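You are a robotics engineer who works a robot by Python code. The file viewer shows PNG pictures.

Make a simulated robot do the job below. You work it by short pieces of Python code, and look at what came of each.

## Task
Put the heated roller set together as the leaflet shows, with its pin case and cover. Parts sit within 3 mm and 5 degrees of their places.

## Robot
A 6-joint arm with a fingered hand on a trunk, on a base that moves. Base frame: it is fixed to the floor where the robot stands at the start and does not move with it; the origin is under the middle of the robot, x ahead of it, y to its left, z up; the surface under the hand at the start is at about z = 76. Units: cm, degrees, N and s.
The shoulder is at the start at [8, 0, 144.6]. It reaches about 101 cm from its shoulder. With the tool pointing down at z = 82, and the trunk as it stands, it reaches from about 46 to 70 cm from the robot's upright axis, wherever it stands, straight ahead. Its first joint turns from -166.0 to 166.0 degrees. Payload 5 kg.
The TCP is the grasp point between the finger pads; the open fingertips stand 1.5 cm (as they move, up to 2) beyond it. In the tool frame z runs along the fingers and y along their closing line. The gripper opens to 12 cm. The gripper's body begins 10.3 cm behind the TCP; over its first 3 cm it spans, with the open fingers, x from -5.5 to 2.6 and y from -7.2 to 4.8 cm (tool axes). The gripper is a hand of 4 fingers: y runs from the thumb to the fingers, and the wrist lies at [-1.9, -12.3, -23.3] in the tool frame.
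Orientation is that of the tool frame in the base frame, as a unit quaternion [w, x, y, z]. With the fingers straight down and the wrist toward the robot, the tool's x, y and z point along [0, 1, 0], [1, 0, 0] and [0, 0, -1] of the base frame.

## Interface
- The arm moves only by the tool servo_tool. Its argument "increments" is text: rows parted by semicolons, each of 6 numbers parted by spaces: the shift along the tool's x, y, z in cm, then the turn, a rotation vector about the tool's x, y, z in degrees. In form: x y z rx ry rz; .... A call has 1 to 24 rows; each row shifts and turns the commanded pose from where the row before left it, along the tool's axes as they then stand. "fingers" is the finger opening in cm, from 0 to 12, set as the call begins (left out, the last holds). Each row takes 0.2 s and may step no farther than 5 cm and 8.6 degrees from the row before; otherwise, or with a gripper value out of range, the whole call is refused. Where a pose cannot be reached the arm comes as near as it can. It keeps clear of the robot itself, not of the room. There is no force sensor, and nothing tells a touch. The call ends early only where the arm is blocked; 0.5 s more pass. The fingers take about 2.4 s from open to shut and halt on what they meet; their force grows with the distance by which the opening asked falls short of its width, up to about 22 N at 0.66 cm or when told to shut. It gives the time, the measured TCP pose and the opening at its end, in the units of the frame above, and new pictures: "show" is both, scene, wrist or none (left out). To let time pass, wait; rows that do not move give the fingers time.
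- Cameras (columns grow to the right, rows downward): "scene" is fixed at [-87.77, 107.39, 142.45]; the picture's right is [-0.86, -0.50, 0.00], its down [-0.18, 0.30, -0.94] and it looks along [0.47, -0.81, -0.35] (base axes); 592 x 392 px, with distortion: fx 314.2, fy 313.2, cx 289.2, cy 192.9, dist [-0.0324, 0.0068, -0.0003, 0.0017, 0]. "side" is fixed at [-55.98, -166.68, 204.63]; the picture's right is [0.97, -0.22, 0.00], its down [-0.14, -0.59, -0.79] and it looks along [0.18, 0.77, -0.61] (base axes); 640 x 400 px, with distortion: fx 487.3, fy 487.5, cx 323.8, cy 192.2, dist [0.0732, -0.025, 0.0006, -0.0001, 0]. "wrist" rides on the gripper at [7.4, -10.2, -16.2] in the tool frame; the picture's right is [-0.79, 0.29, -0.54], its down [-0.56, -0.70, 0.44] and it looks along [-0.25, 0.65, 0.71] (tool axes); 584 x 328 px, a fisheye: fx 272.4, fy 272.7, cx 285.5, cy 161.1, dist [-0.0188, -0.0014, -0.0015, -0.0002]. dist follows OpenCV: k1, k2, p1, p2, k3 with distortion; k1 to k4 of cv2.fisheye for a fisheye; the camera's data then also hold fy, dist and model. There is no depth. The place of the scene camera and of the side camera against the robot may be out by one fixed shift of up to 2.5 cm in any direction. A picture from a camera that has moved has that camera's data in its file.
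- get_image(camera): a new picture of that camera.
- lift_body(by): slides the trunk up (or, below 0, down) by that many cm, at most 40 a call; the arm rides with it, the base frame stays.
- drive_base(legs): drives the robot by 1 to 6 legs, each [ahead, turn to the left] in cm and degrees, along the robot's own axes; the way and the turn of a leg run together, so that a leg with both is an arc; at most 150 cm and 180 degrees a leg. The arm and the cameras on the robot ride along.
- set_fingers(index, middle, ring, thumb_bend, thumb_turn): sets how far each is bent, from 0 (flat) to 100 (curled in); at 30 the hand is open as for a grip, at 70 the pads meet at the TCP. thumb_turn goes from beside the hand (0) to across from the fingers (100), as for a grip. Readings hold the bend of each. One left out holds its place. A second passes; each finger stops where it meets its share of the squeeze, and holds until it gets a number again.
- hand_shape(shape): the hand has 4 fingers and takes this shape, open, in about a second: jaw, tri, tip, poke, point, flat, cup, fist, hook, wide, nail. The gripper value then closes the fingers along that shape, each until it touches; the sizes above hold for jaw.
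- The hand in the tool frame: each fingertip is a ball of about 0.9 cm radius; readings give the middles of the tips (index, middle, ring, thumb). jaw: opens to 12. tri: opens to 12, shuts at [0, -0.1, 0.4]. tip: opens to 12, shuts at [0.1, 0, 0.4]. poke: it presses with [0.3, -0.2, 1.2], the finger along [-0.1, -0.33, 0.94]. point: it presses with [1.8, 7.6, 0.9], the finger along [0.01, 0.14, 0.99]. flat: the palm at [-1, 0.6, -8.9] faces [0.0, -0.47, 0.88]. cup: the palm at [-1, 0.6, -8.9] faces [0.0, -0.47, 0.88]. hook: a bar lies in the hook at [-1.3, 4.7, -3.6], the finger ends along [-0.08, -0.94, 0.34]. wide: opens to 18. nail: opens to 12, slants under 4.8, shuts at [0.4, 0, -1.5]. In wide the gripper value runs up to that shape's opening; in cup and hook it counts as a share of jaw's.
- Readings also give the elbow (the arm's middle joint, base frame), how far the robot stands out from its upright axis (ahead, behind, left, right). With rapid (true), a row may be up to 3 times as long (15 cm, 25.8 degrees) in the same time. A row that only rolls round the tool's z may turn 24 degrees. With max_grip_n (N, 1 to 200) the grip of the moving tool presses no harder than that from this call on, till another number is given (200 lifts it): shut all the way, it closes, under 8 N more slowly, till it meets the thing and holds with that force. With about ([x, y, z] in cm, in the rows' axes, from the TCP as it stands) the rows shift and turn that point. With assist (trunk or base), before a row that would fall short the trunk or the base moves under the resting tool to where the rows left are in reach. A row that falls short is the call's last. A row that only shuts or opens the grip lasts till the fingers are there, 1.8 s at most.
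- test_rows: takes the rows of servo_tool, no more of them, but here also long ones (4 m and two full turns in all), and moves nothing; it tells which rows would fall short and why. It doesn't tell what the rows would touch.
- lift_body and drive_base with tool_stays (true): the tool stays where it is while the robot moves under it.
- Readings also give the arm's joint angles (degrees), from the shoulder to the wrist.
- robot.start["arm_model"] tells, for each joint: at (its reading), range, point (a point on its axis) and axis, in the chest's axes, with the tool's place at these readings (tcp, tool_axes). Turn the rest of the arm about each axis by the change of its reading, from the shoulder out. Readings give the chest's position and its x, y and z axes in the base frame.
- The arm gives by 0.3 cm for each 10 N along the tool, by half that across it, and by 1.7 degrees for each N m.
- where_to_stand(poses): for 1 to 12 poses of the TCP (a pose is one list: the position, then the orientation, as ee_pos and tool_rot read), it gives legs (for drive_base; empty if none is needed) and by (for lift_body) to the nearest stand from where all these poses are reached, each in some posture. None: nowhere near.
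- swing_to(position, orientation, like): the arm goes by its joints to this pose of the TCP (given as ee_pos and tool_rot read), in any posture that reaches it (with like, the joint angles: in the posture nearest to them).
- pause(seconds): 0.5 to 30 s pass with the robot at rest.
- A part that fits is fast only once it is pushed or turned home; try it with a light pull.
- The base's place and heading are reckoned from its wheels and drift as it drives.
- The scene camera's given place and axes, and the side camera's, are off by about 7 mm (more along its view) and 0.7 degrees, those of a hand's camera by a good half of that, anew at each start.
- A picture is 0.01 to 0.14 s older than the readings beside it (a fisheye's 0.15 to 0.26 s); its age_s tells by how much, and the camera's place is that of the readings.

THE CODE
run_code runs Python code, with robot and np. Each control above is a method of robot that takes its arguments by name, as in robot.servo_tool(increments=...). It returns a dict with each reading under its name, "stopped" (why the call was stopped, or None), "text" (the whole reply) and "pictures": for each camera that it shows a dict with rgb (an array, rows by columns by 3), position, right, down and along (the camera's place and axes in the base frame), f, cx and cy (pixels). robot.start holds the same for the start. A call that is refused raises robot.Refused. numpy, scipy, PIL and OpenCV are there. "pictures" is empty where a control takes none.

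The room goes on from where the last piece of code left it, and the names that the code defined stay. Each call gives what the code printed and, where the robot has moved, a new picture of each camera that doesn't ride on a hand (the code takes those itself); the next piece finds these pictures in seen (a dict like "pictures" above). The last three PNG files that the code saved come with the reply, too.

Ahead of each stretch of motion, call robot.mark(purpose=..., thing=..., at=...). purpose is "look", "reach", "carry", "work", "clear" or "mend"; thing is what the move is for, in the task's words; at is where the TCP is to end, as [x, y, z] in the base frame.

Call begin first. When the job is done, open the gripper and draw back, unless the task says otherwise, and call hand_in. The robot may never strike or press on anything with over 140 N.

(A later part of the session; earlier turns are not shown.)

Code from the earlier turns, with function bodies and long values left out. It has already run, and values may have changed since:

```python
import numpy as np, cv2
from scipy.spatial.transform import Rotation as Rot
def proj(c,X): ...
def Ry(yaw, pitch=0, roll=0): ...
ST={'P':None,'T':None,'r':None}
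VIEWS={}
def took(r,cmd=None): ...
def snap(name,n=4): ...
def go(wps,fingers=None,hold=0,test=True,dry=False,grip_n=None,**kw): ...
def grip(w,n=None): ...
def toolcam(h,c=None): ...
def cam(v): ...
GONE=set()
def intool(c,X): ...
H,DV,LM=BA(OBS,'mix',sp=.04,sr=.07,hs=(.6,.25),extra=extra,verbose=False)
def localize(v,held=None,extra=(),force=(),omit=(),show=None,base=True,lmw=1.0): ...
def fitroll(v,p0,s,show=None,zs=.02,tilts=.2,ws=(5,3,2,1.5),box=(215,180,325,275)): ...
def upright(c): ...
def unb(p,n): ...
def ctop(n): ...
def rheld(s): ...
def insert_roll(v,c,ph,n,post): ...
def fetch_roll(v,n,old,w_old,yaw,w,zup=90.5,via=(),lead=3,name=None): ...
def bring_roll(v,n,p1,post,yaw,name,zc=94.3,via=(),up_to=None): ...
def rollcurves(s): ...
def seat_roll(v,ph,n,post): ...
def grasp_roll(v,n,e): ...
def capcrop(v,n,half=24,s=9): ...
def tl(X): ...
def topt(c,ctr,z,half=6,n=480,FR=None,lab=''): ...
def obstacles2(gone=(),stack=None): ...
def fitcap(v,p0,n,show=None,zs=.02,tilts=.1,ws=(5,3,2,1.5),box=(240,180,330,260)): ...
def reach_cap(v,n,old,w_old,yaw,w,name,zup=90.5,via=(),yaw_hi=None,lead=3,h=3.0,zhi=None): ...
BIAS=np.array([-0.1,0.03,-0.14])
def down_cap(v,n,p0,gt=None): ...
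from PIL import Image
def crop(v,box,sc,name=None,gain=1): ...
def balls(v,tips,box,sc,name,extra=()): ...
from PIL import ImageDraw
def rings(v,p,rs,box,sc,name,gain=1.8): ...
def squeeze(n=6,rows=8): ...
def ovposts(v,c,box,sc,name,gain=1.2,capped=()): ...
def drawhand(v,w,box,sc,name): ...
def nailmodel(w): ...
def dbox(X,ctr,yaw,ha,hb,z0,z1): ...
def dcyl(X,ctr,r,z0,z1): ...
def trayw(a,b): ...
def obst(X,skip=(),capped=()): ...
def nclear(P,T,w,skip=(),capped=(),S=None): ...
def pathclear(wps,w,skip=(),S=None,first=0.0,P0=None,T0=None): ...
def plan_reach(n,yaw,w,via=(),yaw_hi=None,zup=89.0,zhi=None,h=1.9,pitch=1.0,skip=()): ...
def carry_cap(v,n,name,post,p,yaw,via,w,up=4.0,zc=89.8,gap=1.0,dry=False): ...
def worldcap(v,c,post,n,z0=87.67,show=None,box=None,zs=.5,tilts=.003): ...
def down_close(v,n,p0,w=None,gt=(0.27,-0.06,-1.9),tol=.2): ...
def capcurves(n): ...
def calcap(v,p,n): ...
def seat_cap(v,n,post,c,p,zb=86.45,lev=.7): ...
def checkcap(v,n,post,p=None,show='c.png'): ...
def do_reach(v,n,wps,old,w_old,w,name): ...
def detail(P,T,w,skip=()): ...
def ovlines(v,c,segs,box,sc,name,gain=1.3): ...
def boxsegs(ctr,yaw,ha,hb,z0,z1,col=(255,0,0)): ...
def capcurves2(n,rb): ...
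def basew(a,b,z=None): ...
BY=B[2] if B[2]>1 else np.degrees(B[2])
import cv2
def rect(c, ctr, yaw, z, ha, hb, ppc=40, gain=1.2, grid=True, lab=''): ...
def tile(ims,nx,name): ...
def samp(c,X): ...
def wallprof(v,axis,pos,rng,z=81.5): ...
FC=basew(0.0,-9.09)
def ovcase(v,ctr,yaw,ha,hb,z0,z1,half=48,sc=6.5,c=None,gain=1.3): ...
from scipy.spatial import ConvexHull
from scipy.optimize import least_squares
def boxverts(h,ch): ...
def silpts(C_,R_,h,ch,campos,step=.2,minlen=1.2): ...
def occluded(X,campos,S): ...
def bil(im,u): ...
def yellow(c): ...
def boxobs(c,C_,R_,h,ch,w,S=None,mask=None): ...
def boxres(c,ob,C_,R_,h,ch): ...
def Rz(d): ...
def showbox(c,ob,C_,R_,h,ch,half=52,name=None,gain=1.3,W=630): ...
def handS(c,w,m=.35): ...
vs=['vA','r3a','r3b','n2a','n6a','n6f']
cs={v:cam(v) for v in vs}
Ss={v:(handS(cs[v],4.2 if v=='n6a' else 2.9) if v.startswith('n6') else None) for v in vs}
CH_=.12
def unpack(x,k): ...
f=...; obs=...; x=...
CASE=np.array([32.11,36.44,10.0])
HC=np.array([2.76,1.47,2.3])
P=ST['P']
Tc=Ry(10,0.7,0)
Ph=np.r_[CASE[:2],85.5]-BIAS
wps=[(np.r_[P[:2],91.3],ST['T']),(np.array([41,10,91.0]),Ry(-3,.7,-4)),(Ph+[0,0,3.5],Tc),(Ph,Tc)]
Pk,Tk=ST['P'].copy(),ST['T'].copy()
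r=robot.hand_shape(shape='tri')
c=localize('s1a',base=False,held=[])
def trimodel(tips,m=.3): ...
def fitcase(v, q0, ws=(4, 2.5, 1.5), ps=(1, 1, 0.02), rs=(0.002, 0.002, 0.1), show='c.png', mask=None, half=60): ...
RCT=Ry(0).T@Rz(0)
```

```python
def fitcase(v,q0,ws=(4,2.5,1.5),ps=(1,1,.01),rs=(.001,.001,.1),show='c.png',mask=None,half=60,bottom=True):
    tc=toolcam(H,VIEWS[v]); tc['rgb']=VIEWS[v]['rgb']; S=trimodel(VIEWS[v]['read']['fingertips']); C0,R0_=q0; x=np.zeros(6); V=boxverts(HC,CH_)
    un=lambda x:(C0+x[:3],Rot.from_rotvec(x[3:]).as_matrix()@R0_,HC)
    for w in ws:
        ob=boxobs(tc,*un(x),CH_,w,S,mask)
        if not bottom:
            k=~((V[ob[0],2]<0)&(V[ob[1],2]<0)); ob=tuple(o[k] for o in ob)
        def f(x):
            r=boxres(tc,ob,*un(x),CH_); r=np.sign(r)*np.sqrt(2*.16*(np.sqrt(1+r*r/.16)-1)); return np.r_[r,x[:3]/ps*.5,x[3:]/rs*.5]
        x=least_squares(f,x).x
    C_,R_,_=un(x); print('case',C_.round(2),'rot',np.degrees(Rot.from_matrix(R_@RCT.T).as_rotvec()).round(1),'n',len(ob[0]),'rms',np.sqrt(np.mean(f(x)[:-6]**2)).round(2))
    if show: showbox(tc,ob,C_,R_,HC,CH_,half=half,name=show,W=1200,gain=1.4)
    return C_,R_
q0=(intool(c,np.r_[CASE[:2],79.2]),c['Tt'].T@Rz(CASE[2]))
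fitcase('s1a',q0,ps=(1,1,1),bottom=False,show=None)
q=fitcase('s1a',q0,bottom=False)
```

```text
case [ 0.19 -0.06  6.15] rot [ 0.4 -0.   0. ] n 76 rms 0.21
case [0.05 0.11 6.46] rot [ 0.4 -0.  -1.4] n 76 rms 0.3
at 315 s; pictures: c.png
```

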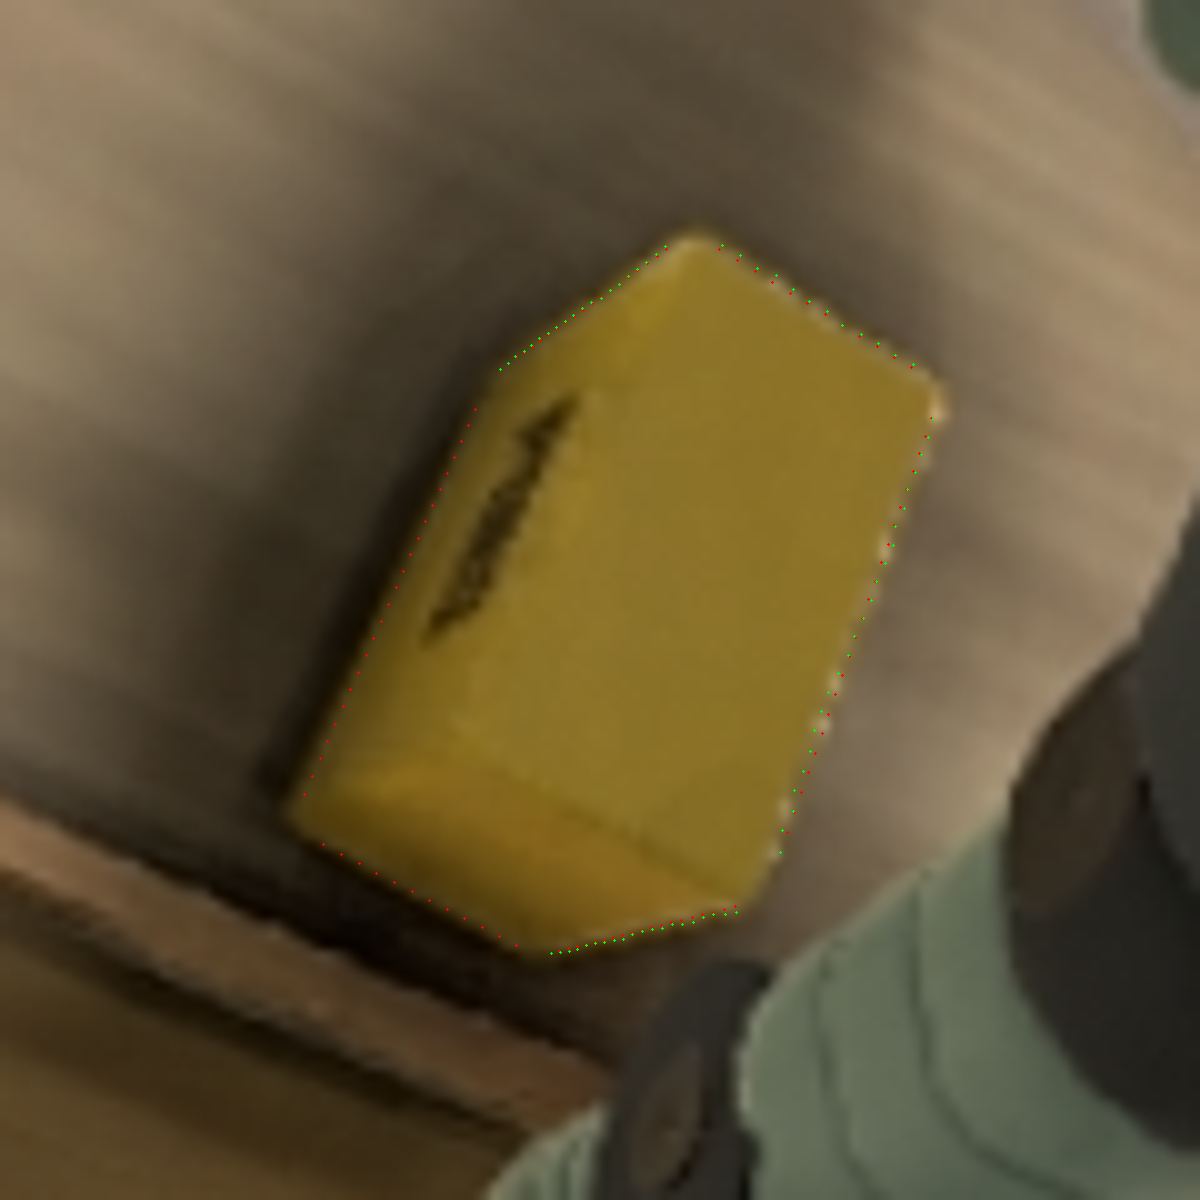

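```python
vs=['r3a','r3b','n2a','n6a','n6f','s1a']; cs={v:cam(v) for v in vs}; Ss={v:(handS(cs[v],4.2 if v=='n6a' else 2.9) if v.startswith('n6') else None) for v in vs}
x=np.r_[32.11,36.44,10,2.78,1.48,81.5,np.zeros(3*len(vs)),.1]
def unpack(x,k): return np.r_[x[:2],(x[5]+76.9)/2]+x[6+3*k:9+3*k],Rz(x[2]),np.r_[x[3],x[4],(x[5]-76.9)/2],x[-1]
for w in (2.5,1.5,1.5):
    obs={}
    for k,v in enumerate(vs):
        ob=boxobs(cs[v],*unpack(x,k),w,Ss[v]); V=boxverts(HC,CH_); kk=~((V[ob[0],2]<0)&(V[ob[1],2]<0)); obs[v]=tuple(o[kk] for o in ob)
    def f(x):
        r=np.concatenate([boxres(cs[v],obs[v],*unpack(x,k)) for k,v in enumerate(vs)]); r=np.sign(r)*np.sqrt(2*.16*(np.sqrt(1+r*r/.16)-1)); return np.r_[r,x[6:-1]/.08,(x[-1]-.1)/.05]
    x=least_squares(f,x).x
print(x[:6].round(3),x[6:-1].reshape(-1,3).round(2),x[-1].round(3),np.sqrt(np.mean(f(x)**2)))
HC=unpack(x,0)[2]; CH_=x[-1]; CASE=x[:3].copy()
q0=(intool(c,unpack(x,5)[0]),c['Tt'].T@Rz(CASE[2]))
fitcase('s1a',q0,ps=(1,1,1),bottom=False,show=None)
q=fitcase('s1a',q0,bottom=False,show=None)
```

```text
[32.111 36.449  9.883  2.792  1.485 81.464] [[ 0.01 -0.04 -0.01]
 [ 0.02 -0.02 -0.01]
 [-0.03 -0.01  0.03]
 [ 0.03 -0.01  0.  ]
 [-0.04 -0.01 -0.03]
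 [ 0.01  0.08  0.01]] 0.105 0.20144805884046893
case [0.09 0.09 6.43] rot [ 0.4 -0.  -0. ] n 77 rms 0.19
case [0.07 0.11 6.47] rot [ 0.4 -0.  -0.2] n 77 rms 0.19
at 315 s; pictures: none, as the robot has not moved
```

```python
gt=np.array([0.0,-0.1,1.2]); T=ST['T']; d=T@(q[0]-gt); P=ST['P']; print(d)
go([(P+[d[0],d[1],-2.0],T),(P+d,T)],fingers=6.6,vmax=1.3,slow_end=(.3,.6),hold=2,blend=.5)
snap('s1b',8); c=localize('s1b',base=False,held=[]); print(ST['r']['fingertips'])
q0=(intool(c,np.r_[CASE[:2],79.18]),c['Tt'].T@Rz(CASE[2])); print(q0[0].round(2))
q1=fitcase('s1b',q0,ps=(1,1,.1),bottom=False,half=70)
```

```text
[ 0.25734366  0.11324853 -5.26612625]
t=316.3 pos [32.28 36.51 80.45] err [-0.19 -0.01  0.08] [-0.09  0.37 -0.02] grip 6.8 stopped None
loc s1b [0. 0. 0. 0. 0. 0.] lm 0 rms 0.0 {} true-cmd [-0.28  0.05  0.06]
[[1.06, 4.2, 0.49], [-1.09, 4.26, 0.49], [-3.37, -0.77, -6.53], [0.0, -4.47, 0.44]]
[-0.11 -0.1   1.25]
case [-0.18 -0.03  1.27] rot [ 0.3 -0.  -1.6] n 32 rms 0.22
at 316 s; pictures: scene, side, c.png
```

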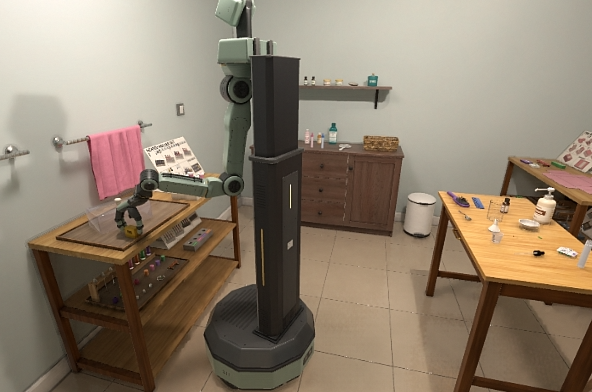

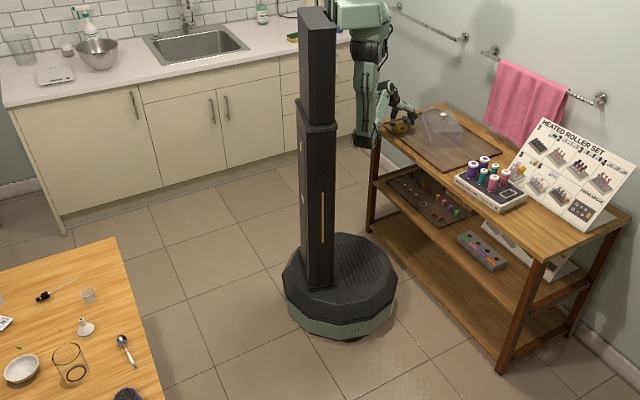

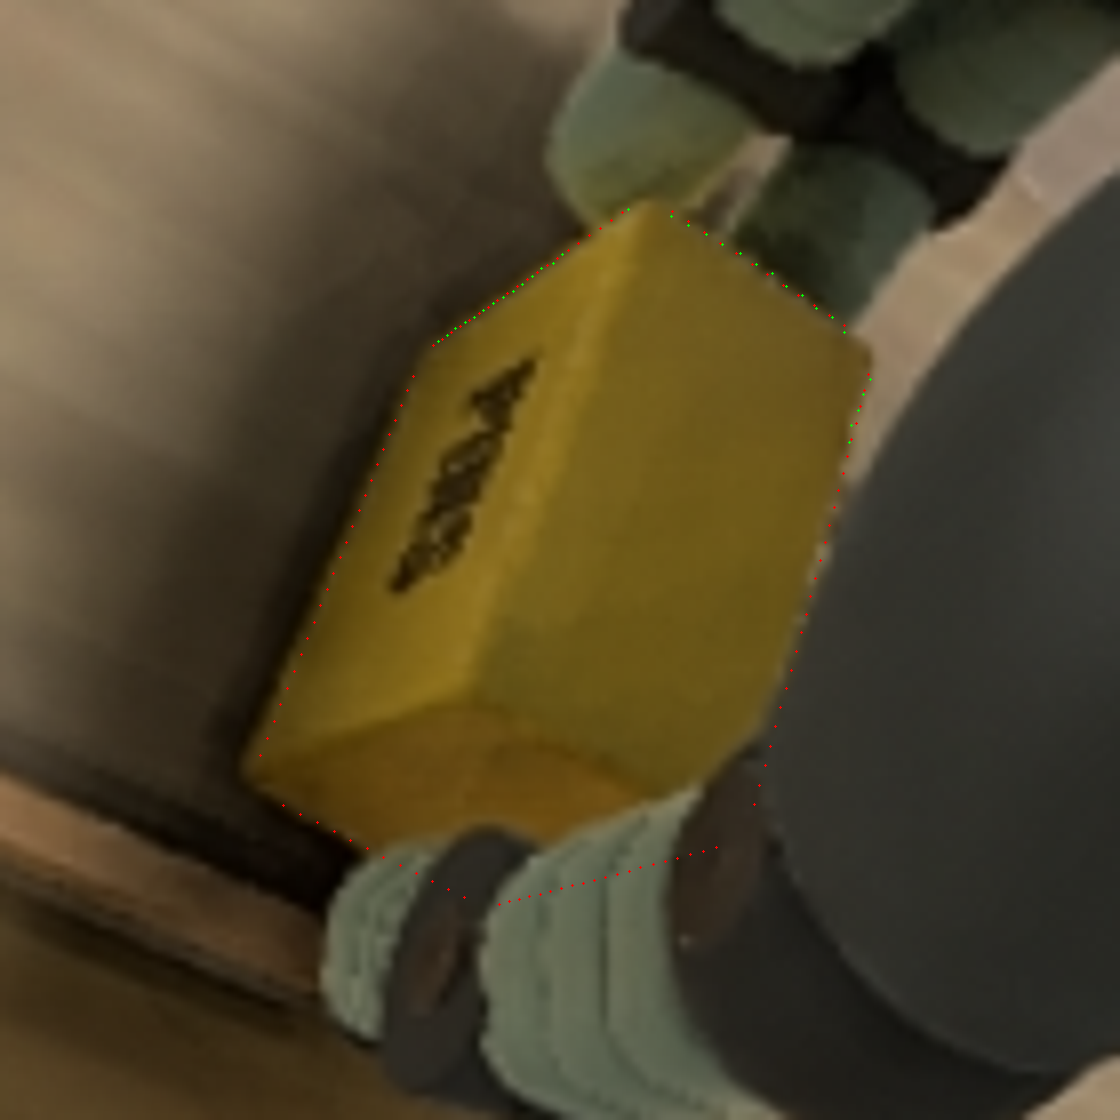

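```python
squeeze(10,8); snap('s1c',8)
q2=fitcase('s1c',(np.array([-.1,-.1,1.25]),q0[1]),ps=(1,1,.05),bottom=True,half=70)
print(ST['r']['text'])
```

```text
t=318.9 pos [32.29 36.51 80.45] err [0. 0. 0.] [0. 0. 0.] grip 4.99 stopped None
  tips [[1.09, 3.32, 0.5], [-1.1, 3.31, 0.43], [-3.3, -0.46, -7.72], [0.03, -3.65, 0.39]] [54.0, 54.0, 100.0, 53.0, 100.0]
case [-0.11 -0.23  1.25] rot [ 0.3 -0.   1.2] n 31 rms 0.45
time_s: 318.9
ee_pos: [32.29, 36.51, 80.45]
tool_rot: [0.002, 0.643, 0.766, 0.002]
gripper_width: 4.99
shape: tri
bend: [54.0, 54.0, 100.0, 53.0, 100.0]
fingertips: [[1.09, 3.32, 0.5], [-1.1, 3.31, 0.43], [-3.3, -0.46, -7.72], [0.03, -3.65, 0.39]]
joint angles: [-58.0, 1.3, 0.0, 106.3, -27.2, -81.6, 45.8]
elbow: [2.37, 3.99, 97.13]
joints allow a turn about the tool's z of: [60.0, -150.0]
trunk travel left (down, up): [-65.5, 18.5]
robot x, y, heading: [-8.07, -0.16, 0.0]
stands out: [48.3, 29.6, 43.5, 33.8]
chest position: [-8.21, 0.0, 137.57]
chest axes: [[1.0, 0.0002, 0.0], [-0.0002, 1.0, -0.0001], [0.0, 0.0001, 1.0]]
at 319 s; pictures: scene, side, c.png
```

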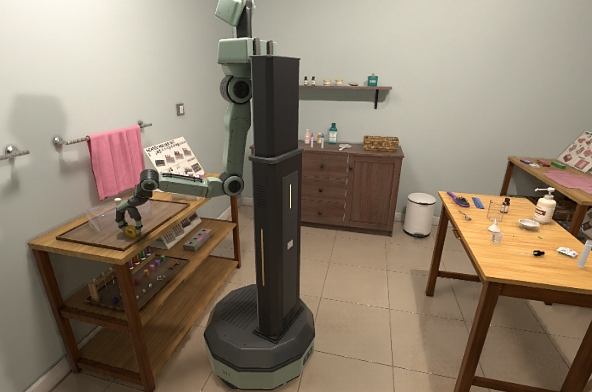

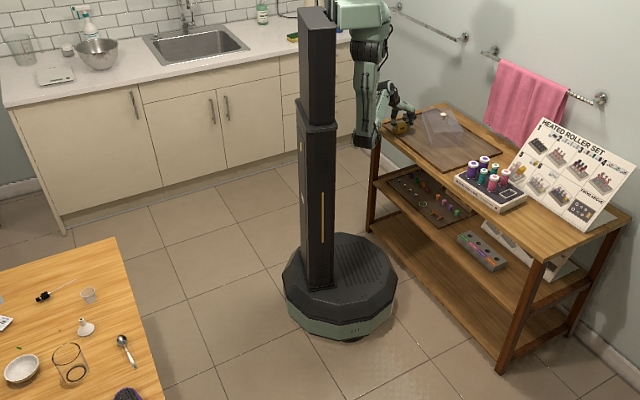

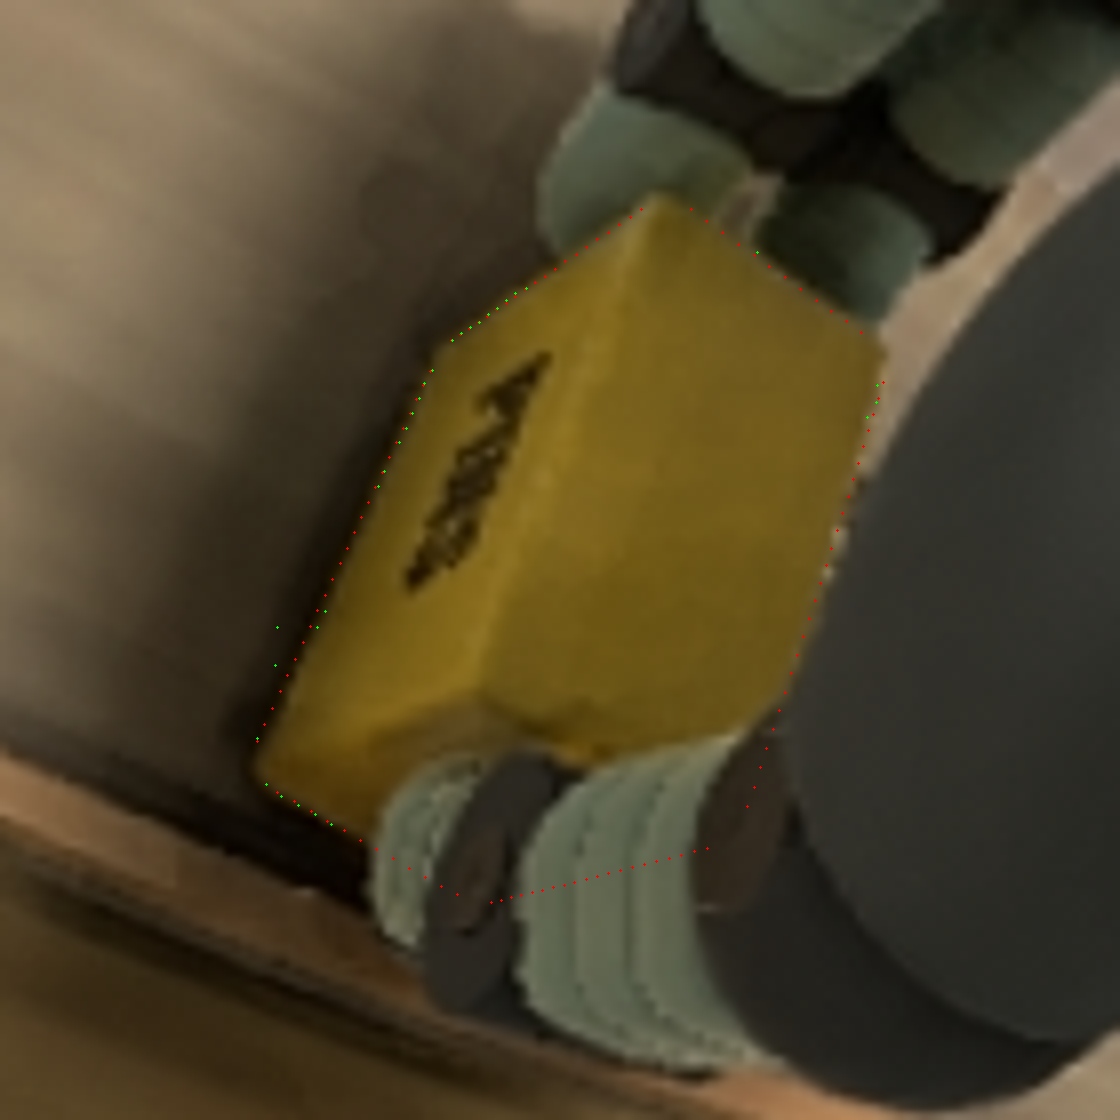

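```python
GONE.add('case')
qh=(np.array([-.1,-.17,1.25]),Rot.from_rotvec(np.radians([.3,0,0])).as_matrix()@RCT)
Tt=Rz(BY)@qh[1].T
def casepose(zb,Tt,qh): return np.r_[FC,zb+HC[2]]-Tt@qh[0]
Pt=casepose(82.7,Tt,qh)-np.array([-.22,0,-.15]); P=ST['P']; print(Pt)
wps=[(P+[0,0,7],ST['T']),(np.array([39,14,93.0]),Ry(13,.5)),(np.r_[Pt[:2],93.5],Tt),(Pt,Tt)]
S=np.vstack([trimodel(ST['r']['fingertips'],0)]+[[i*1.0-.1,j*2.3-.15,3.05,.55] for i in (-1,0,1) for j in (-1,-.5,0,.5,1)])
pathclear(wps,5,skip=['case'],S=S); go(wps+[(Pt-[0,0,2.5],Tt)],blend=3,dry=True)
robot.mark(purpose='carry',thing='pin case',at=[float(Pt[0]),float(Pt[1]),84.1])
go(wps,hold=3,blend=3,slow_start=(.8,1.5))
snap('s2a',8); print(ST['r']['fingertips'])
q3=fitcase('s2a',qh,ps=(.3,.1,.1),rs=(.02,.02,.03),half=70)
c=localize('s2a',held=[(3.3,-1),(3.3,1.2),(3.3,3.5)])
crop('s2a',(0,0,584,328),2,'a.png',gain=1.2)
```

```text
[ 54.78675622 -27.35395942  86.38272969]
clear [(1.14, 'rim_n2'), (2.86, 'cover'), (1.97, 'pA0'), (1.94, 'pB2')]
24 rows ok
t=323.8 pos [ 54.47 -27.39  86.17] err [-0.32 -0.04 -0.21] [-0.23  0.1   0.04] grip 4.93 stopped None
[[1.09, 3.32, 0.5], [-1.1, 3.31, 0.43], [-3.3, -0.46, -7.72], [0.11, -3.77, 0.44]]
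case [-0.09 -0.34  1.12] rot [ 0.6  0.  -0.2] n 39 rms 0.49
loc s2a [ 0.04  0.08  0.   -0.   -0.04  0.08] lm 0 rms 0.0 {'pl': (7, -0.97), 'pr': (5, -1.03), 'pn': (44, 0.0), 'pf': (10, 0.05), 'wl': (11, 0.51), 'wr': (7, 0.35), 'wf': (11, -0.0)} true-cmd [-0.34 -0.02 -0.12]
at 324 s; pictures: scene, side, c.png, a.png
```

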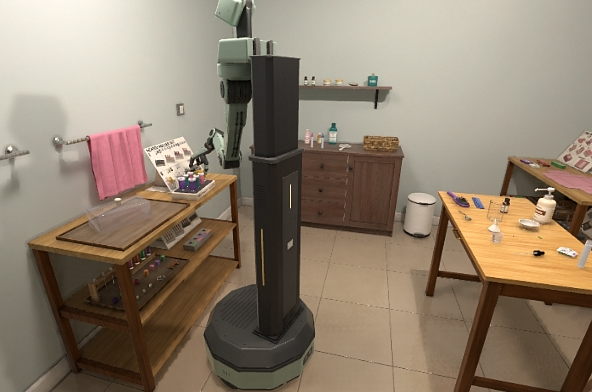

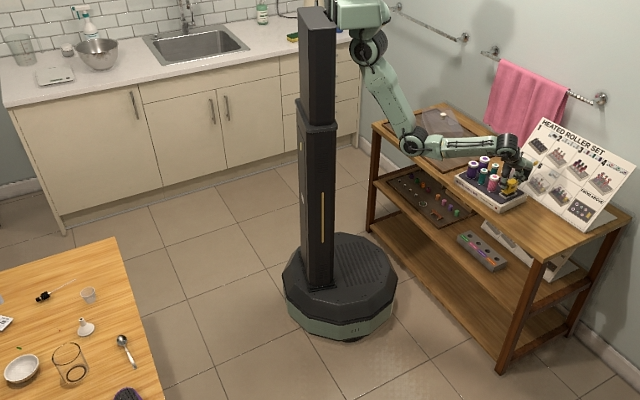

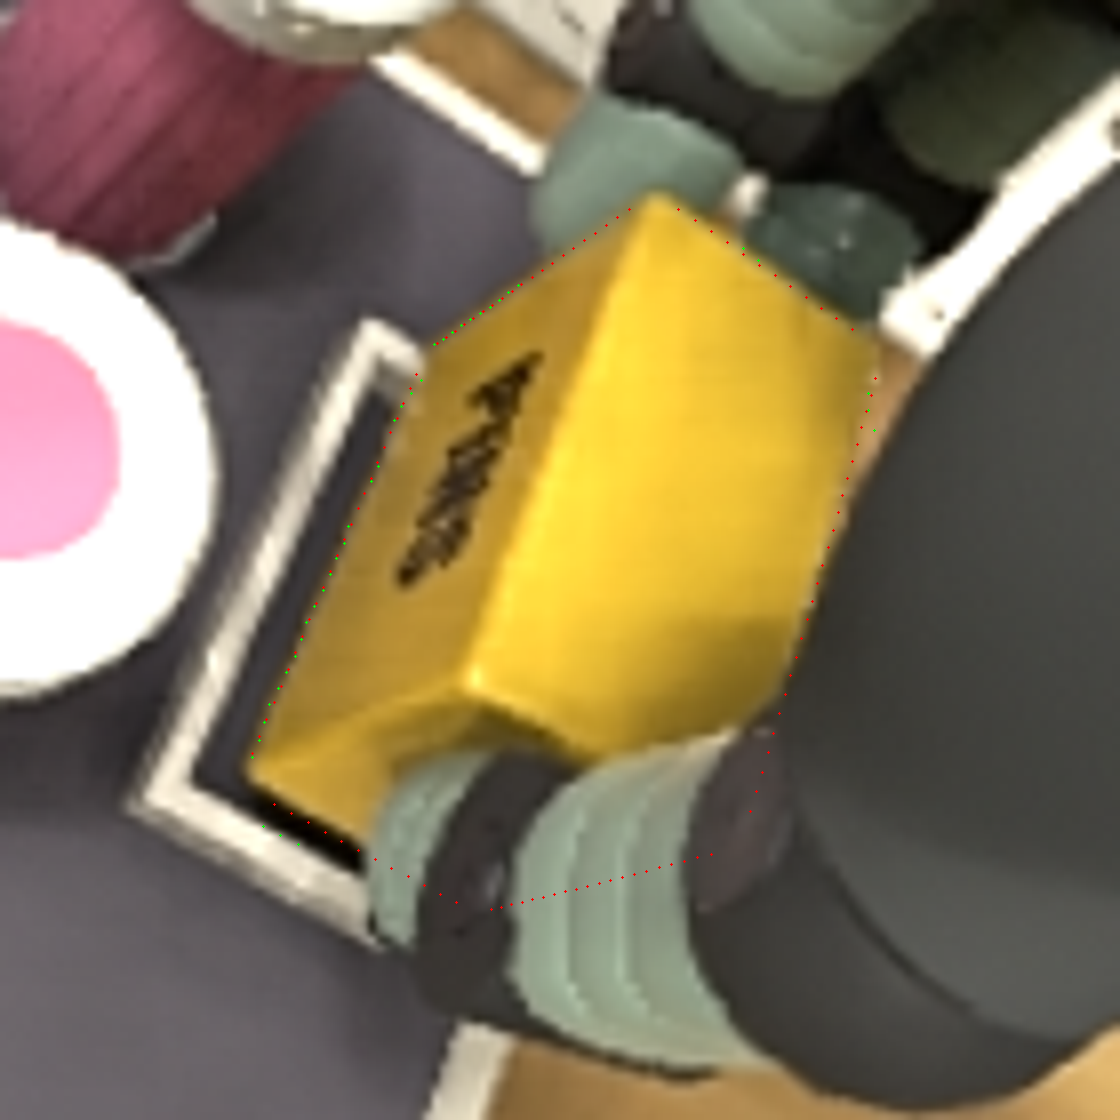

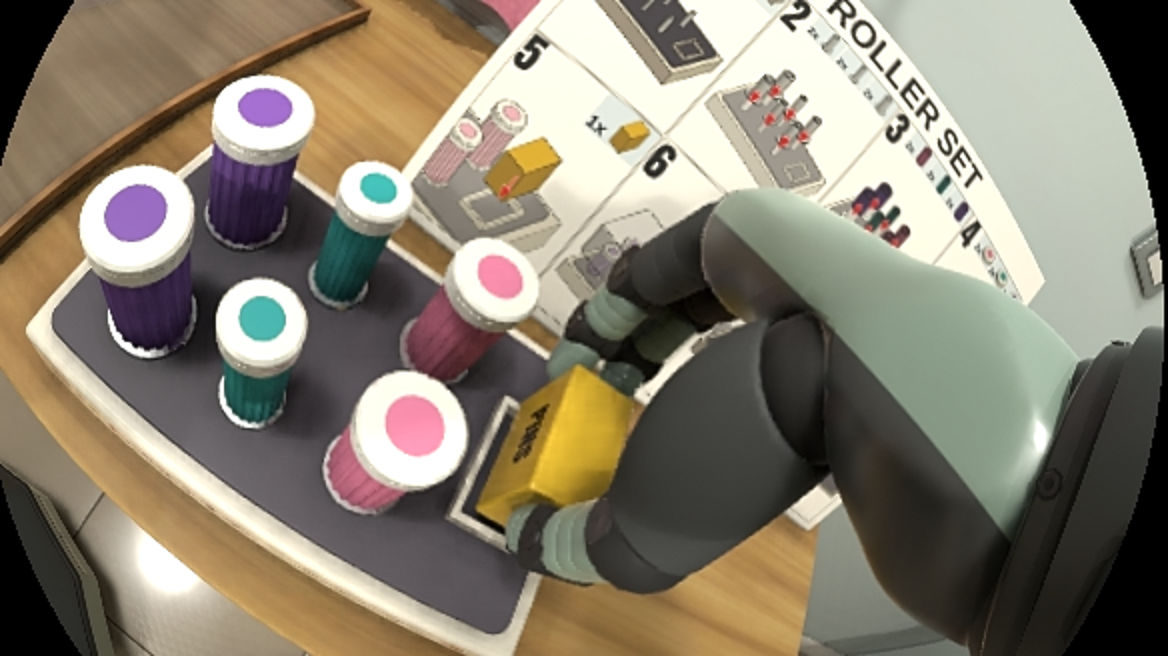

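```python
def boxobs(c,C_,R_,h,ch,w,S=None,mask=None):
    sp=silpts(C_,R_,h,ch,c['position']); V=boxverts(h,ch); I=np.array([s[0] for s in sp]); J=np.array([s[1] for s in sp]); t=np.array([s[2] for s in sp])[:,None]
    X=C_+(V[I]*(1-t)+V[J]*t)@R_.T; U=proj(c,X); Tn=proj(c,X+.02*(V[J]-V[I])@R_.T)-U; N=np.c_[Tn[:,1],-Tn[:,0]]; N/=np.linalg.norm(N,axis=1)[:,None]
    N*=np.sign(((U-proj(c,C_[None]))*N).sum(1))[:,None]
    s=np.arange(-w-2.5,w+2.51,.25); im=np.asarray(c['rgb'],np.float32); pr=bil(im,U[:,None]+s[None,:,None]*N[:,None]); y=(pr[...,0]+pr[...,1])/2-pr[...,2]
    ok=~occluded(X,c['position'],S)&(U[:,0]>4)&(U[:,0]<im.shape[1]-5)&(U[:,1]>4)&(U[:,1]<im.shape[0]-5); off=np.zeros(len(U))
    if mask is not None: ok&=mask(U)
    for k in range(len(U)):
        g=y[k,:-12]-y[k,12:]; g[np.abs(s[6:-6])>w]=-99; m=g.argmax()+6
        if g.max()<14 or yellow(pr[k,m-6])<.4: ok[k]=False; continue
        a_,b_=pr[k,max(m-7,0)],pr[k,min(m+7,len(s)-1)]; dv=a_-b_; f=(pr[k]-b_)@dv/(dv@dv); idx=[i for i in range(max(m-5,0),min(m+5,len(s)-1)) if f[i]>=.5>f[i+1]]
        if not idx: ok[k]=False; continue
        i=min(idx,key=lambda i:abs(i-m)); off[k]=s[i]+.25*(f[i]-.5)/(f[i]-f[i+1])
    return I[ok],J[ok],t[ok],(U+off[:,None]*N)[ok],N[ok]
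_tm=trimodel
def fitcase(v,q0,ws=(3,2,1.5),ps=(1,1,.01),rs=(.001,.001,.1),show='c.png',mask=None,half=60,bottom=True,m=.1):
    tc=toolcam(H,VIEWS[v]); tc['rgb']=VIEWS[v]['rgb']; S=trimodel(VIEWS[v]['read']['fingertips'],m); S=np.vstack([S[:18],S[72:]]); C0,R0_=q0; x=np.zeros(6); V=boxverts(HC,CH_)
    un=lambda x:(C0+x[:3],Rot.from_rotvec(x[3:]).as_matrix()@R0_,HC)
    for w in ws:
        ob=boxobs(tc,*un(x),CH_,w,S,mask)
        if not bottom:
            k=~((V[ob[0],2]<0)&(V[ob[1],2]<0)); ob=tuple(o[k] for o in ob)
        def f(x):
            r=boxres(tc,ob,*un(x),CH_); r=np.sign(r)*np.sqrt(2*.16*(np.sqrt(1+r*r/.16)-1)); return np.r_[r,x[:3]/ps*.5,x[3:]/rs*.5]
        x=least_squares(f,x).x
    C_,R_,_=un(x); print('case',C_.round(2),'rot',np.degrees(Rot.from_matrix(R_@RCT.T).as_rotvec()).round(1),'n',len(ob[0]),'rms',np.sqrt(np.mean(f(x)[:-6]**2)).round(2))
    if show: showbox(tc,ob,C_,R_,HC,CH_,half=half,name=show,W=1200,gain=1.1)
    return C_,R_
fitcase('s1c',qh,ps=(.3,.3,.3),rs=(.002,.002,.03),show=None)
fitcase('s2a',qh,ps=(.3,.3,.3),rs=(.03,.03,.03),show=None)
q3=fitcase('s2a',qh,ps=(.3,.1,.05),rs=(.01,.01,.03),half=60)
def ridge(c,a0,a1,b0,b1,z=81.5,n=8):
    out=[]
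    for t in np.linspace(0,1,n):
        a,b=a0+(a1-a0)*t,b0+(b1-b0)*t; s=np.arange(-.5,.5,.01); e=np.linspace(-.12,.12,5); S_,E_=np.meshgrid(s,e,indexing='ij')
        X=basew(a+E_,b+S_,z) if b0==b1 else basew(a+S_,b+E_,z)
        g=samp(c,X).mean((1,2)); k=g[25:75].argmax()+25; dg=np.gradient(g); out.append((s[dg[:k].argmax()],s[k+dg[k:].argmin()]))
    return np.round(np.array(out).T,2)
print('left wall\n',ridge(c,-2.6,2.6,-7.365,-7.365)); print('near wall\n',ridge(c,-3.06,-3.06,-7.8,-9.0,n=4)); print('far\n',ridge(c,3.07,3.07,-7.7,-7.75,n=2))
for post,n_ in [('pA0','purcap1'),('pB0','purcap2'),('pA1','tealcap2'),('pB1','tealcap1'),('pA2','pinkcap_near'),('pB2','pinkcap_far')]: checkcap('s2a',n_,post,show=None)
def repcase(c,q):
    C_=c['Pt']+c['Tt']@q[0]; R_=c['Tt']@q[1]; Bm=C_-R_[:,2]*HC[2]
    print('bottom (a,b) off',(Rz(BY).T@(Bm-np.r_[FC,0]))[:2].round(2),'z',Bm[2].round(2),'rot',np.degrees(Rot.from_matrix(Rz(BY).T@R_).as_rotvec()).round(1)); return Bm,R_
repcase(c,q3)
rect(c,FC,BY,81.5,4.5,3.5,ppc=100).save('a.png')
```

```text
case [-0.14 -0.25  1.18] rot [ 0.3 -0.  -0. ] n 70 rms 0.21
case [-0.12 -0.28  1.14] rot [-0.1  0.9 -0.1] n 62 rms 0.27
case [-0.14 -0.23  1.2 ] rot [0.3 0.7 0. ] n 63 rms 0.25
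left wall
 [[-0.15 -0.16 -0.16 -0.14 -0.17 -0.14 -0.16 -0.14]
 [ 0.17  0.16  0.19  0.16  0.18  0.2   0.18  0.18]]
near wall
 [[-0.19 -0.19 -0.19 -0.44]
 [ 0.2   0.19  0.18  0.21]]
far
 [[-0.19 -0.2 ]
 [ 0.19  0.17]]
held [16.92 -3.46 -1.63] tilt [-0.7 -0.3] n [44, 6, 12] res [0.09, 0.16, 0.95]
pA0 dot [ 45.53 -12.59  87.88] on axis [ 45.56 -12.48  87.73] [ 45.53 -12.47] lean [-0.  -0.8]
held [16.96  3.29 -1.55] tilt [ 0.  -0.1] n [44, 6, 12] res [0.1, 0.09, 0.72]
pB0 dot [ 51.87 -10.29  87.8 ] on axis [ 51.95 -10.18  87.67] [ 51.97 -10.19] lean [-0.2 -0.1]
held [11.18 -3.48 -1.63] tilt [-0.4  0.9] n [44, 6, 12] res [0.1, 0.23, 0.9]
pA1 dot [ 47.43 -18.01  87.88] on axis [ 47.48 -17.95  87.72] [ 47.46 -17.92] lean [ 1.  -0.1]
held [11.25  3.46 -1.41] tilt [-0.1  0.9] n [44, 6, 12] res [0.1, 0.11, 0.41]
pB1 dot [ 53.95 -15.61  87.66] on axis [ 53.9  -15.65  87.72] [ 53.9  -15.64] lean [0.9 0.1]
held [ 5.63 -3.43 -1.54] tilt [2.4 0. ] n [44, 6, 12] res [0.12, 0.14, 0.22]
pA2 dot [ 49.34 -23.21  87.8 ] on axis [ 49.33 -23.21  87.82] [ 49.33 -23.21] lean [-0.8  2.3]
held [ 5.62  3.5  -1.37] tilt [ 1.  -0.1] n [44, 6, 12] res [0.17, 0.15, 0.56]
pB2 dot [ 55.86 -20.91  87.63] on axis [ 55.77 -20.93  87.73] [ 55.77 -20.93] lean [-0.4  0.9]
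bottom (a,b) off [-0.2  0. ] z 82.78 rot [0.6 0.3 0. ]
at 324 s; pictures: c.png, a.png
```

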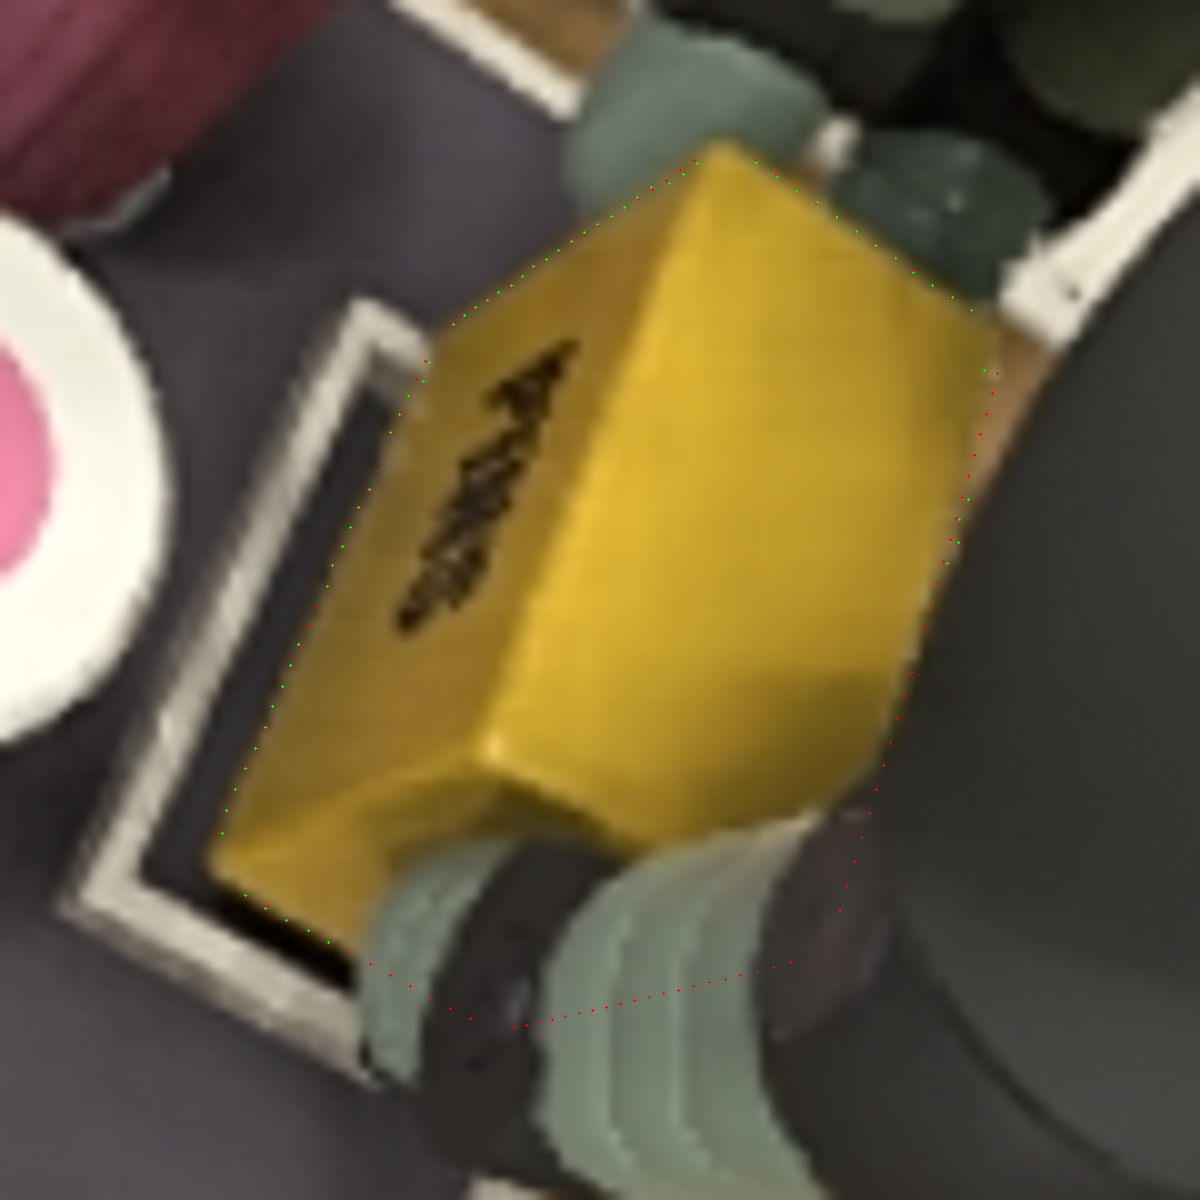

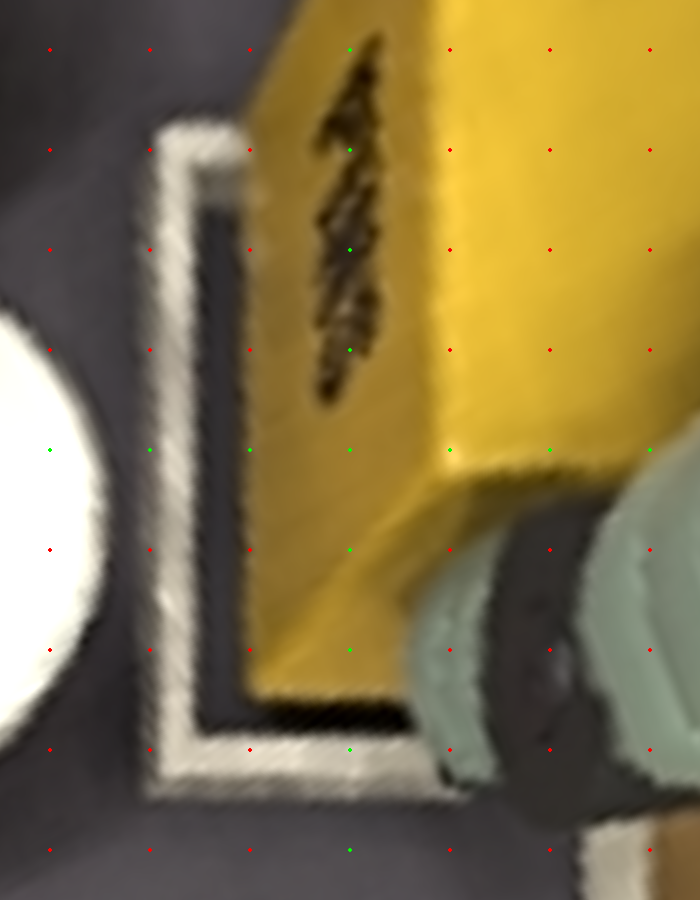

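```python
def aimcase(c,q,zb,gain=1.0,level=True):
    C_=c['Pt']+c['Tt']@q[0]; R_=c['Tt']@q[1]; Bm=C_-R_[:,2]*HC[2]
    dR=Rz(BY)@R_.T if level else np.eye(3); tgt=np.r_[Bm[:2]+gain*(FC-Bm[:2]),zb]
    Pn=tgt+dR@(c['Pt']-Bm); return ST['P']+(Pn-c['Pt']),dR@ST['T']
P1,T1=aimcase(c,q3,81.9,gain=.9,level=False)
go([(P1,T1)],vmax=.5,hold=2)
snap('s2b',8); c=localize('s2b',held=[(3.3,-1),(3.3,1.2),(3.3,3.5)])
q4=fitcase('s2b',q3,ps=(.1,.1,.05),rs=(.01,.01,.03),half=60); repcase(c,q4)
print('left wall',ridge(c,-2.6,2.6,-7.365,-7.365).mean(1),'near',ridge(c,-3.06,-3.06,-7.8,-8.5,n=4).mean(1))
```

```text
t=324.7 pos [ 54.68 -27.26  85.32] err [-0.28  0.03 -0.18] [-0.23  0.1   0.04] grip 4.93 stopped None
loc s2b [ 0.04  0.12  0.04  0.   -0.05  0.05] lm 0 rms 0.0 {'pl': (7, -1.01), 'pr': (5, -1.01), 'pn': (44, 0.0), 'pf': (11, 0.06), 'wl': (11, 0.46), 'wr': (7, 0.39), 'wf': (10, -0.0)} true-cmd [-0.3   0.01 -0.17]
case [-0.11 -0.25  1.2 ] rot [0.1 1.  0. ] n 53 rms 0.26
bottom (a,b) off [0.01 0.07] z 81.86 rot [1.  0.2 0. ]
left wall [-0.1475   0.22875] near [-0.3025  0.19  ]
at 325 s; pictures: scene, side, c.png
```

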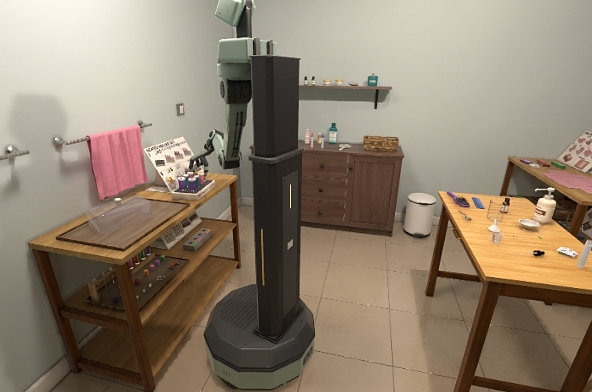

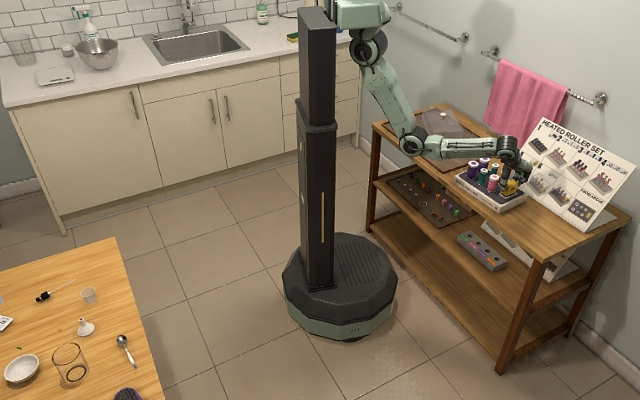

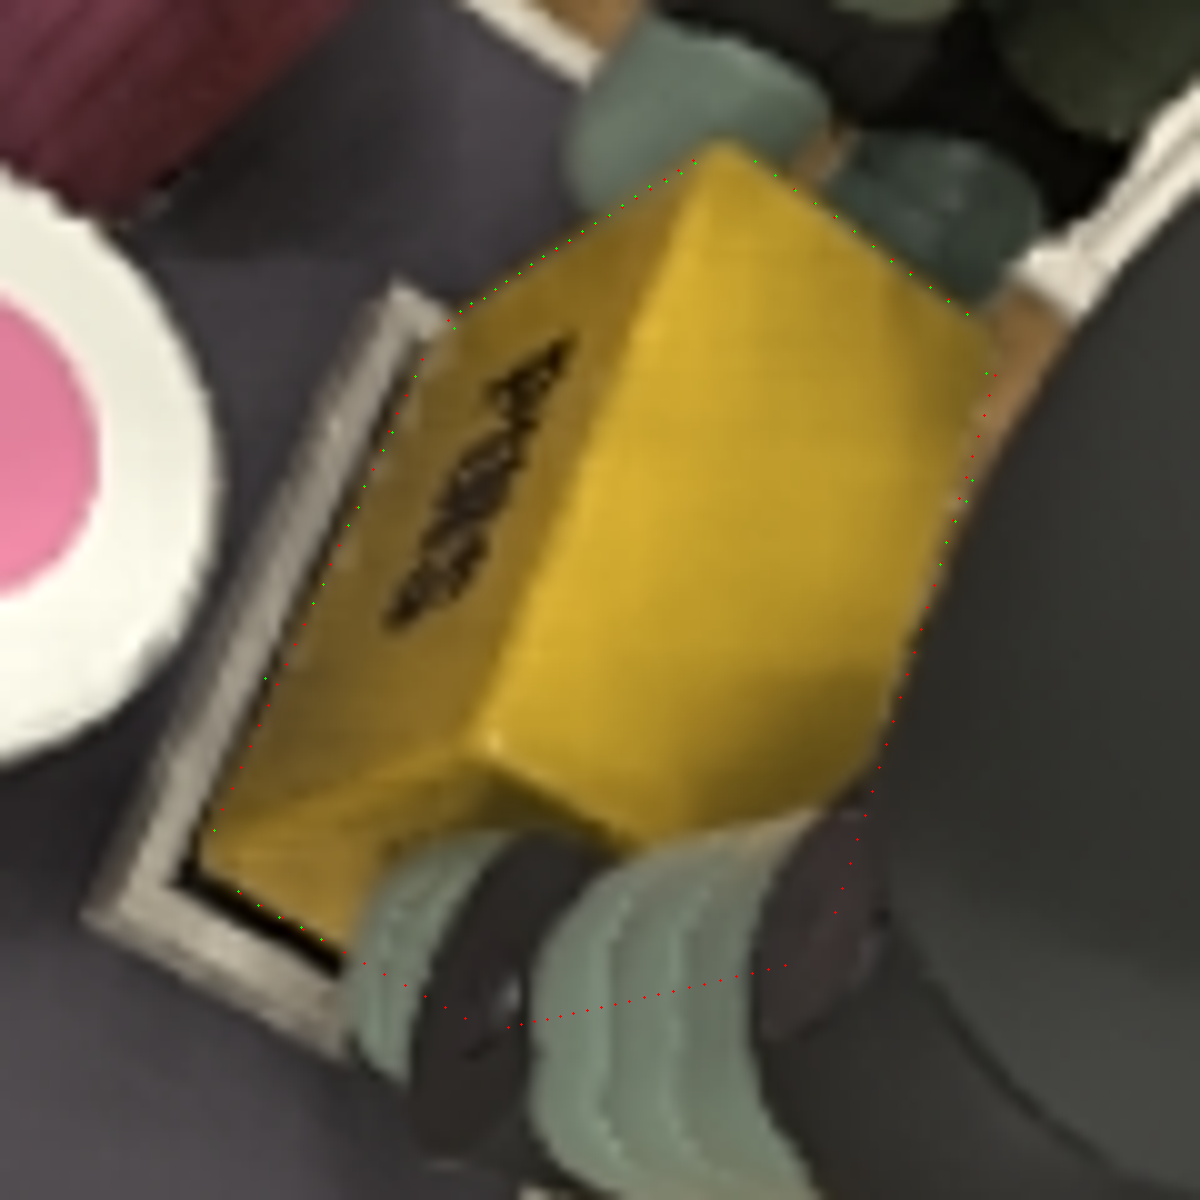

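```python
P1,T1=aimcase(c,q4,81.65,gain=.9,level=False)
go([(P1,T1),(P1+[0,0,80.42-81.65],T1)],vmax=.4,hold=2,blend=.05)
snap('s2c',8); c=localize('s2c',held=[(3.3,-1),(3.3,1.2),(3.3,3.5)]); print(ST['r']['fingertips'])
q5=fitcase('s2c',q4,ps=(.1,.1,.1),rs=(.01,.01,.03),half=60,bottom=False); repcase(c,q5)
```

```text
t=326.0 pos [ 54.75 -27.5   84.15] err [-0.22 -0.15  0.08] [-0.3   0.    0.14] grip 4.93 stopped None
loc s2c [ 0.11  0.17  0.03 -0.02  0.06  0.1 ] lm 0 rms 0.0 {'pl': (6, -1.11), 'pr': (5, -0.69), 'pn': (44, -0.0), 'pf': (10, 0.18), 'wl': (10, 0.56), 'wr': (5, 0.65), 'wf': (10, -0.06)} true-cmd [-0.24 -0.03  0.12]
[[1.09, 3.32, 0.5], [-1.1, 3.31, 0.43], [-3.3, -0.46, -7.72], [0.05, -3.69, 0.42]]
case [-0.14 -0.26  1.16] rot [-0.2  1.5 -0.9] n 29 rms 0.27
bottom (a,b) off [ 0.06 -0.06] z 80.75 rot [ 1.4 -0.3  1. ]
at 326 s; pictures: scene, side, c.png
```

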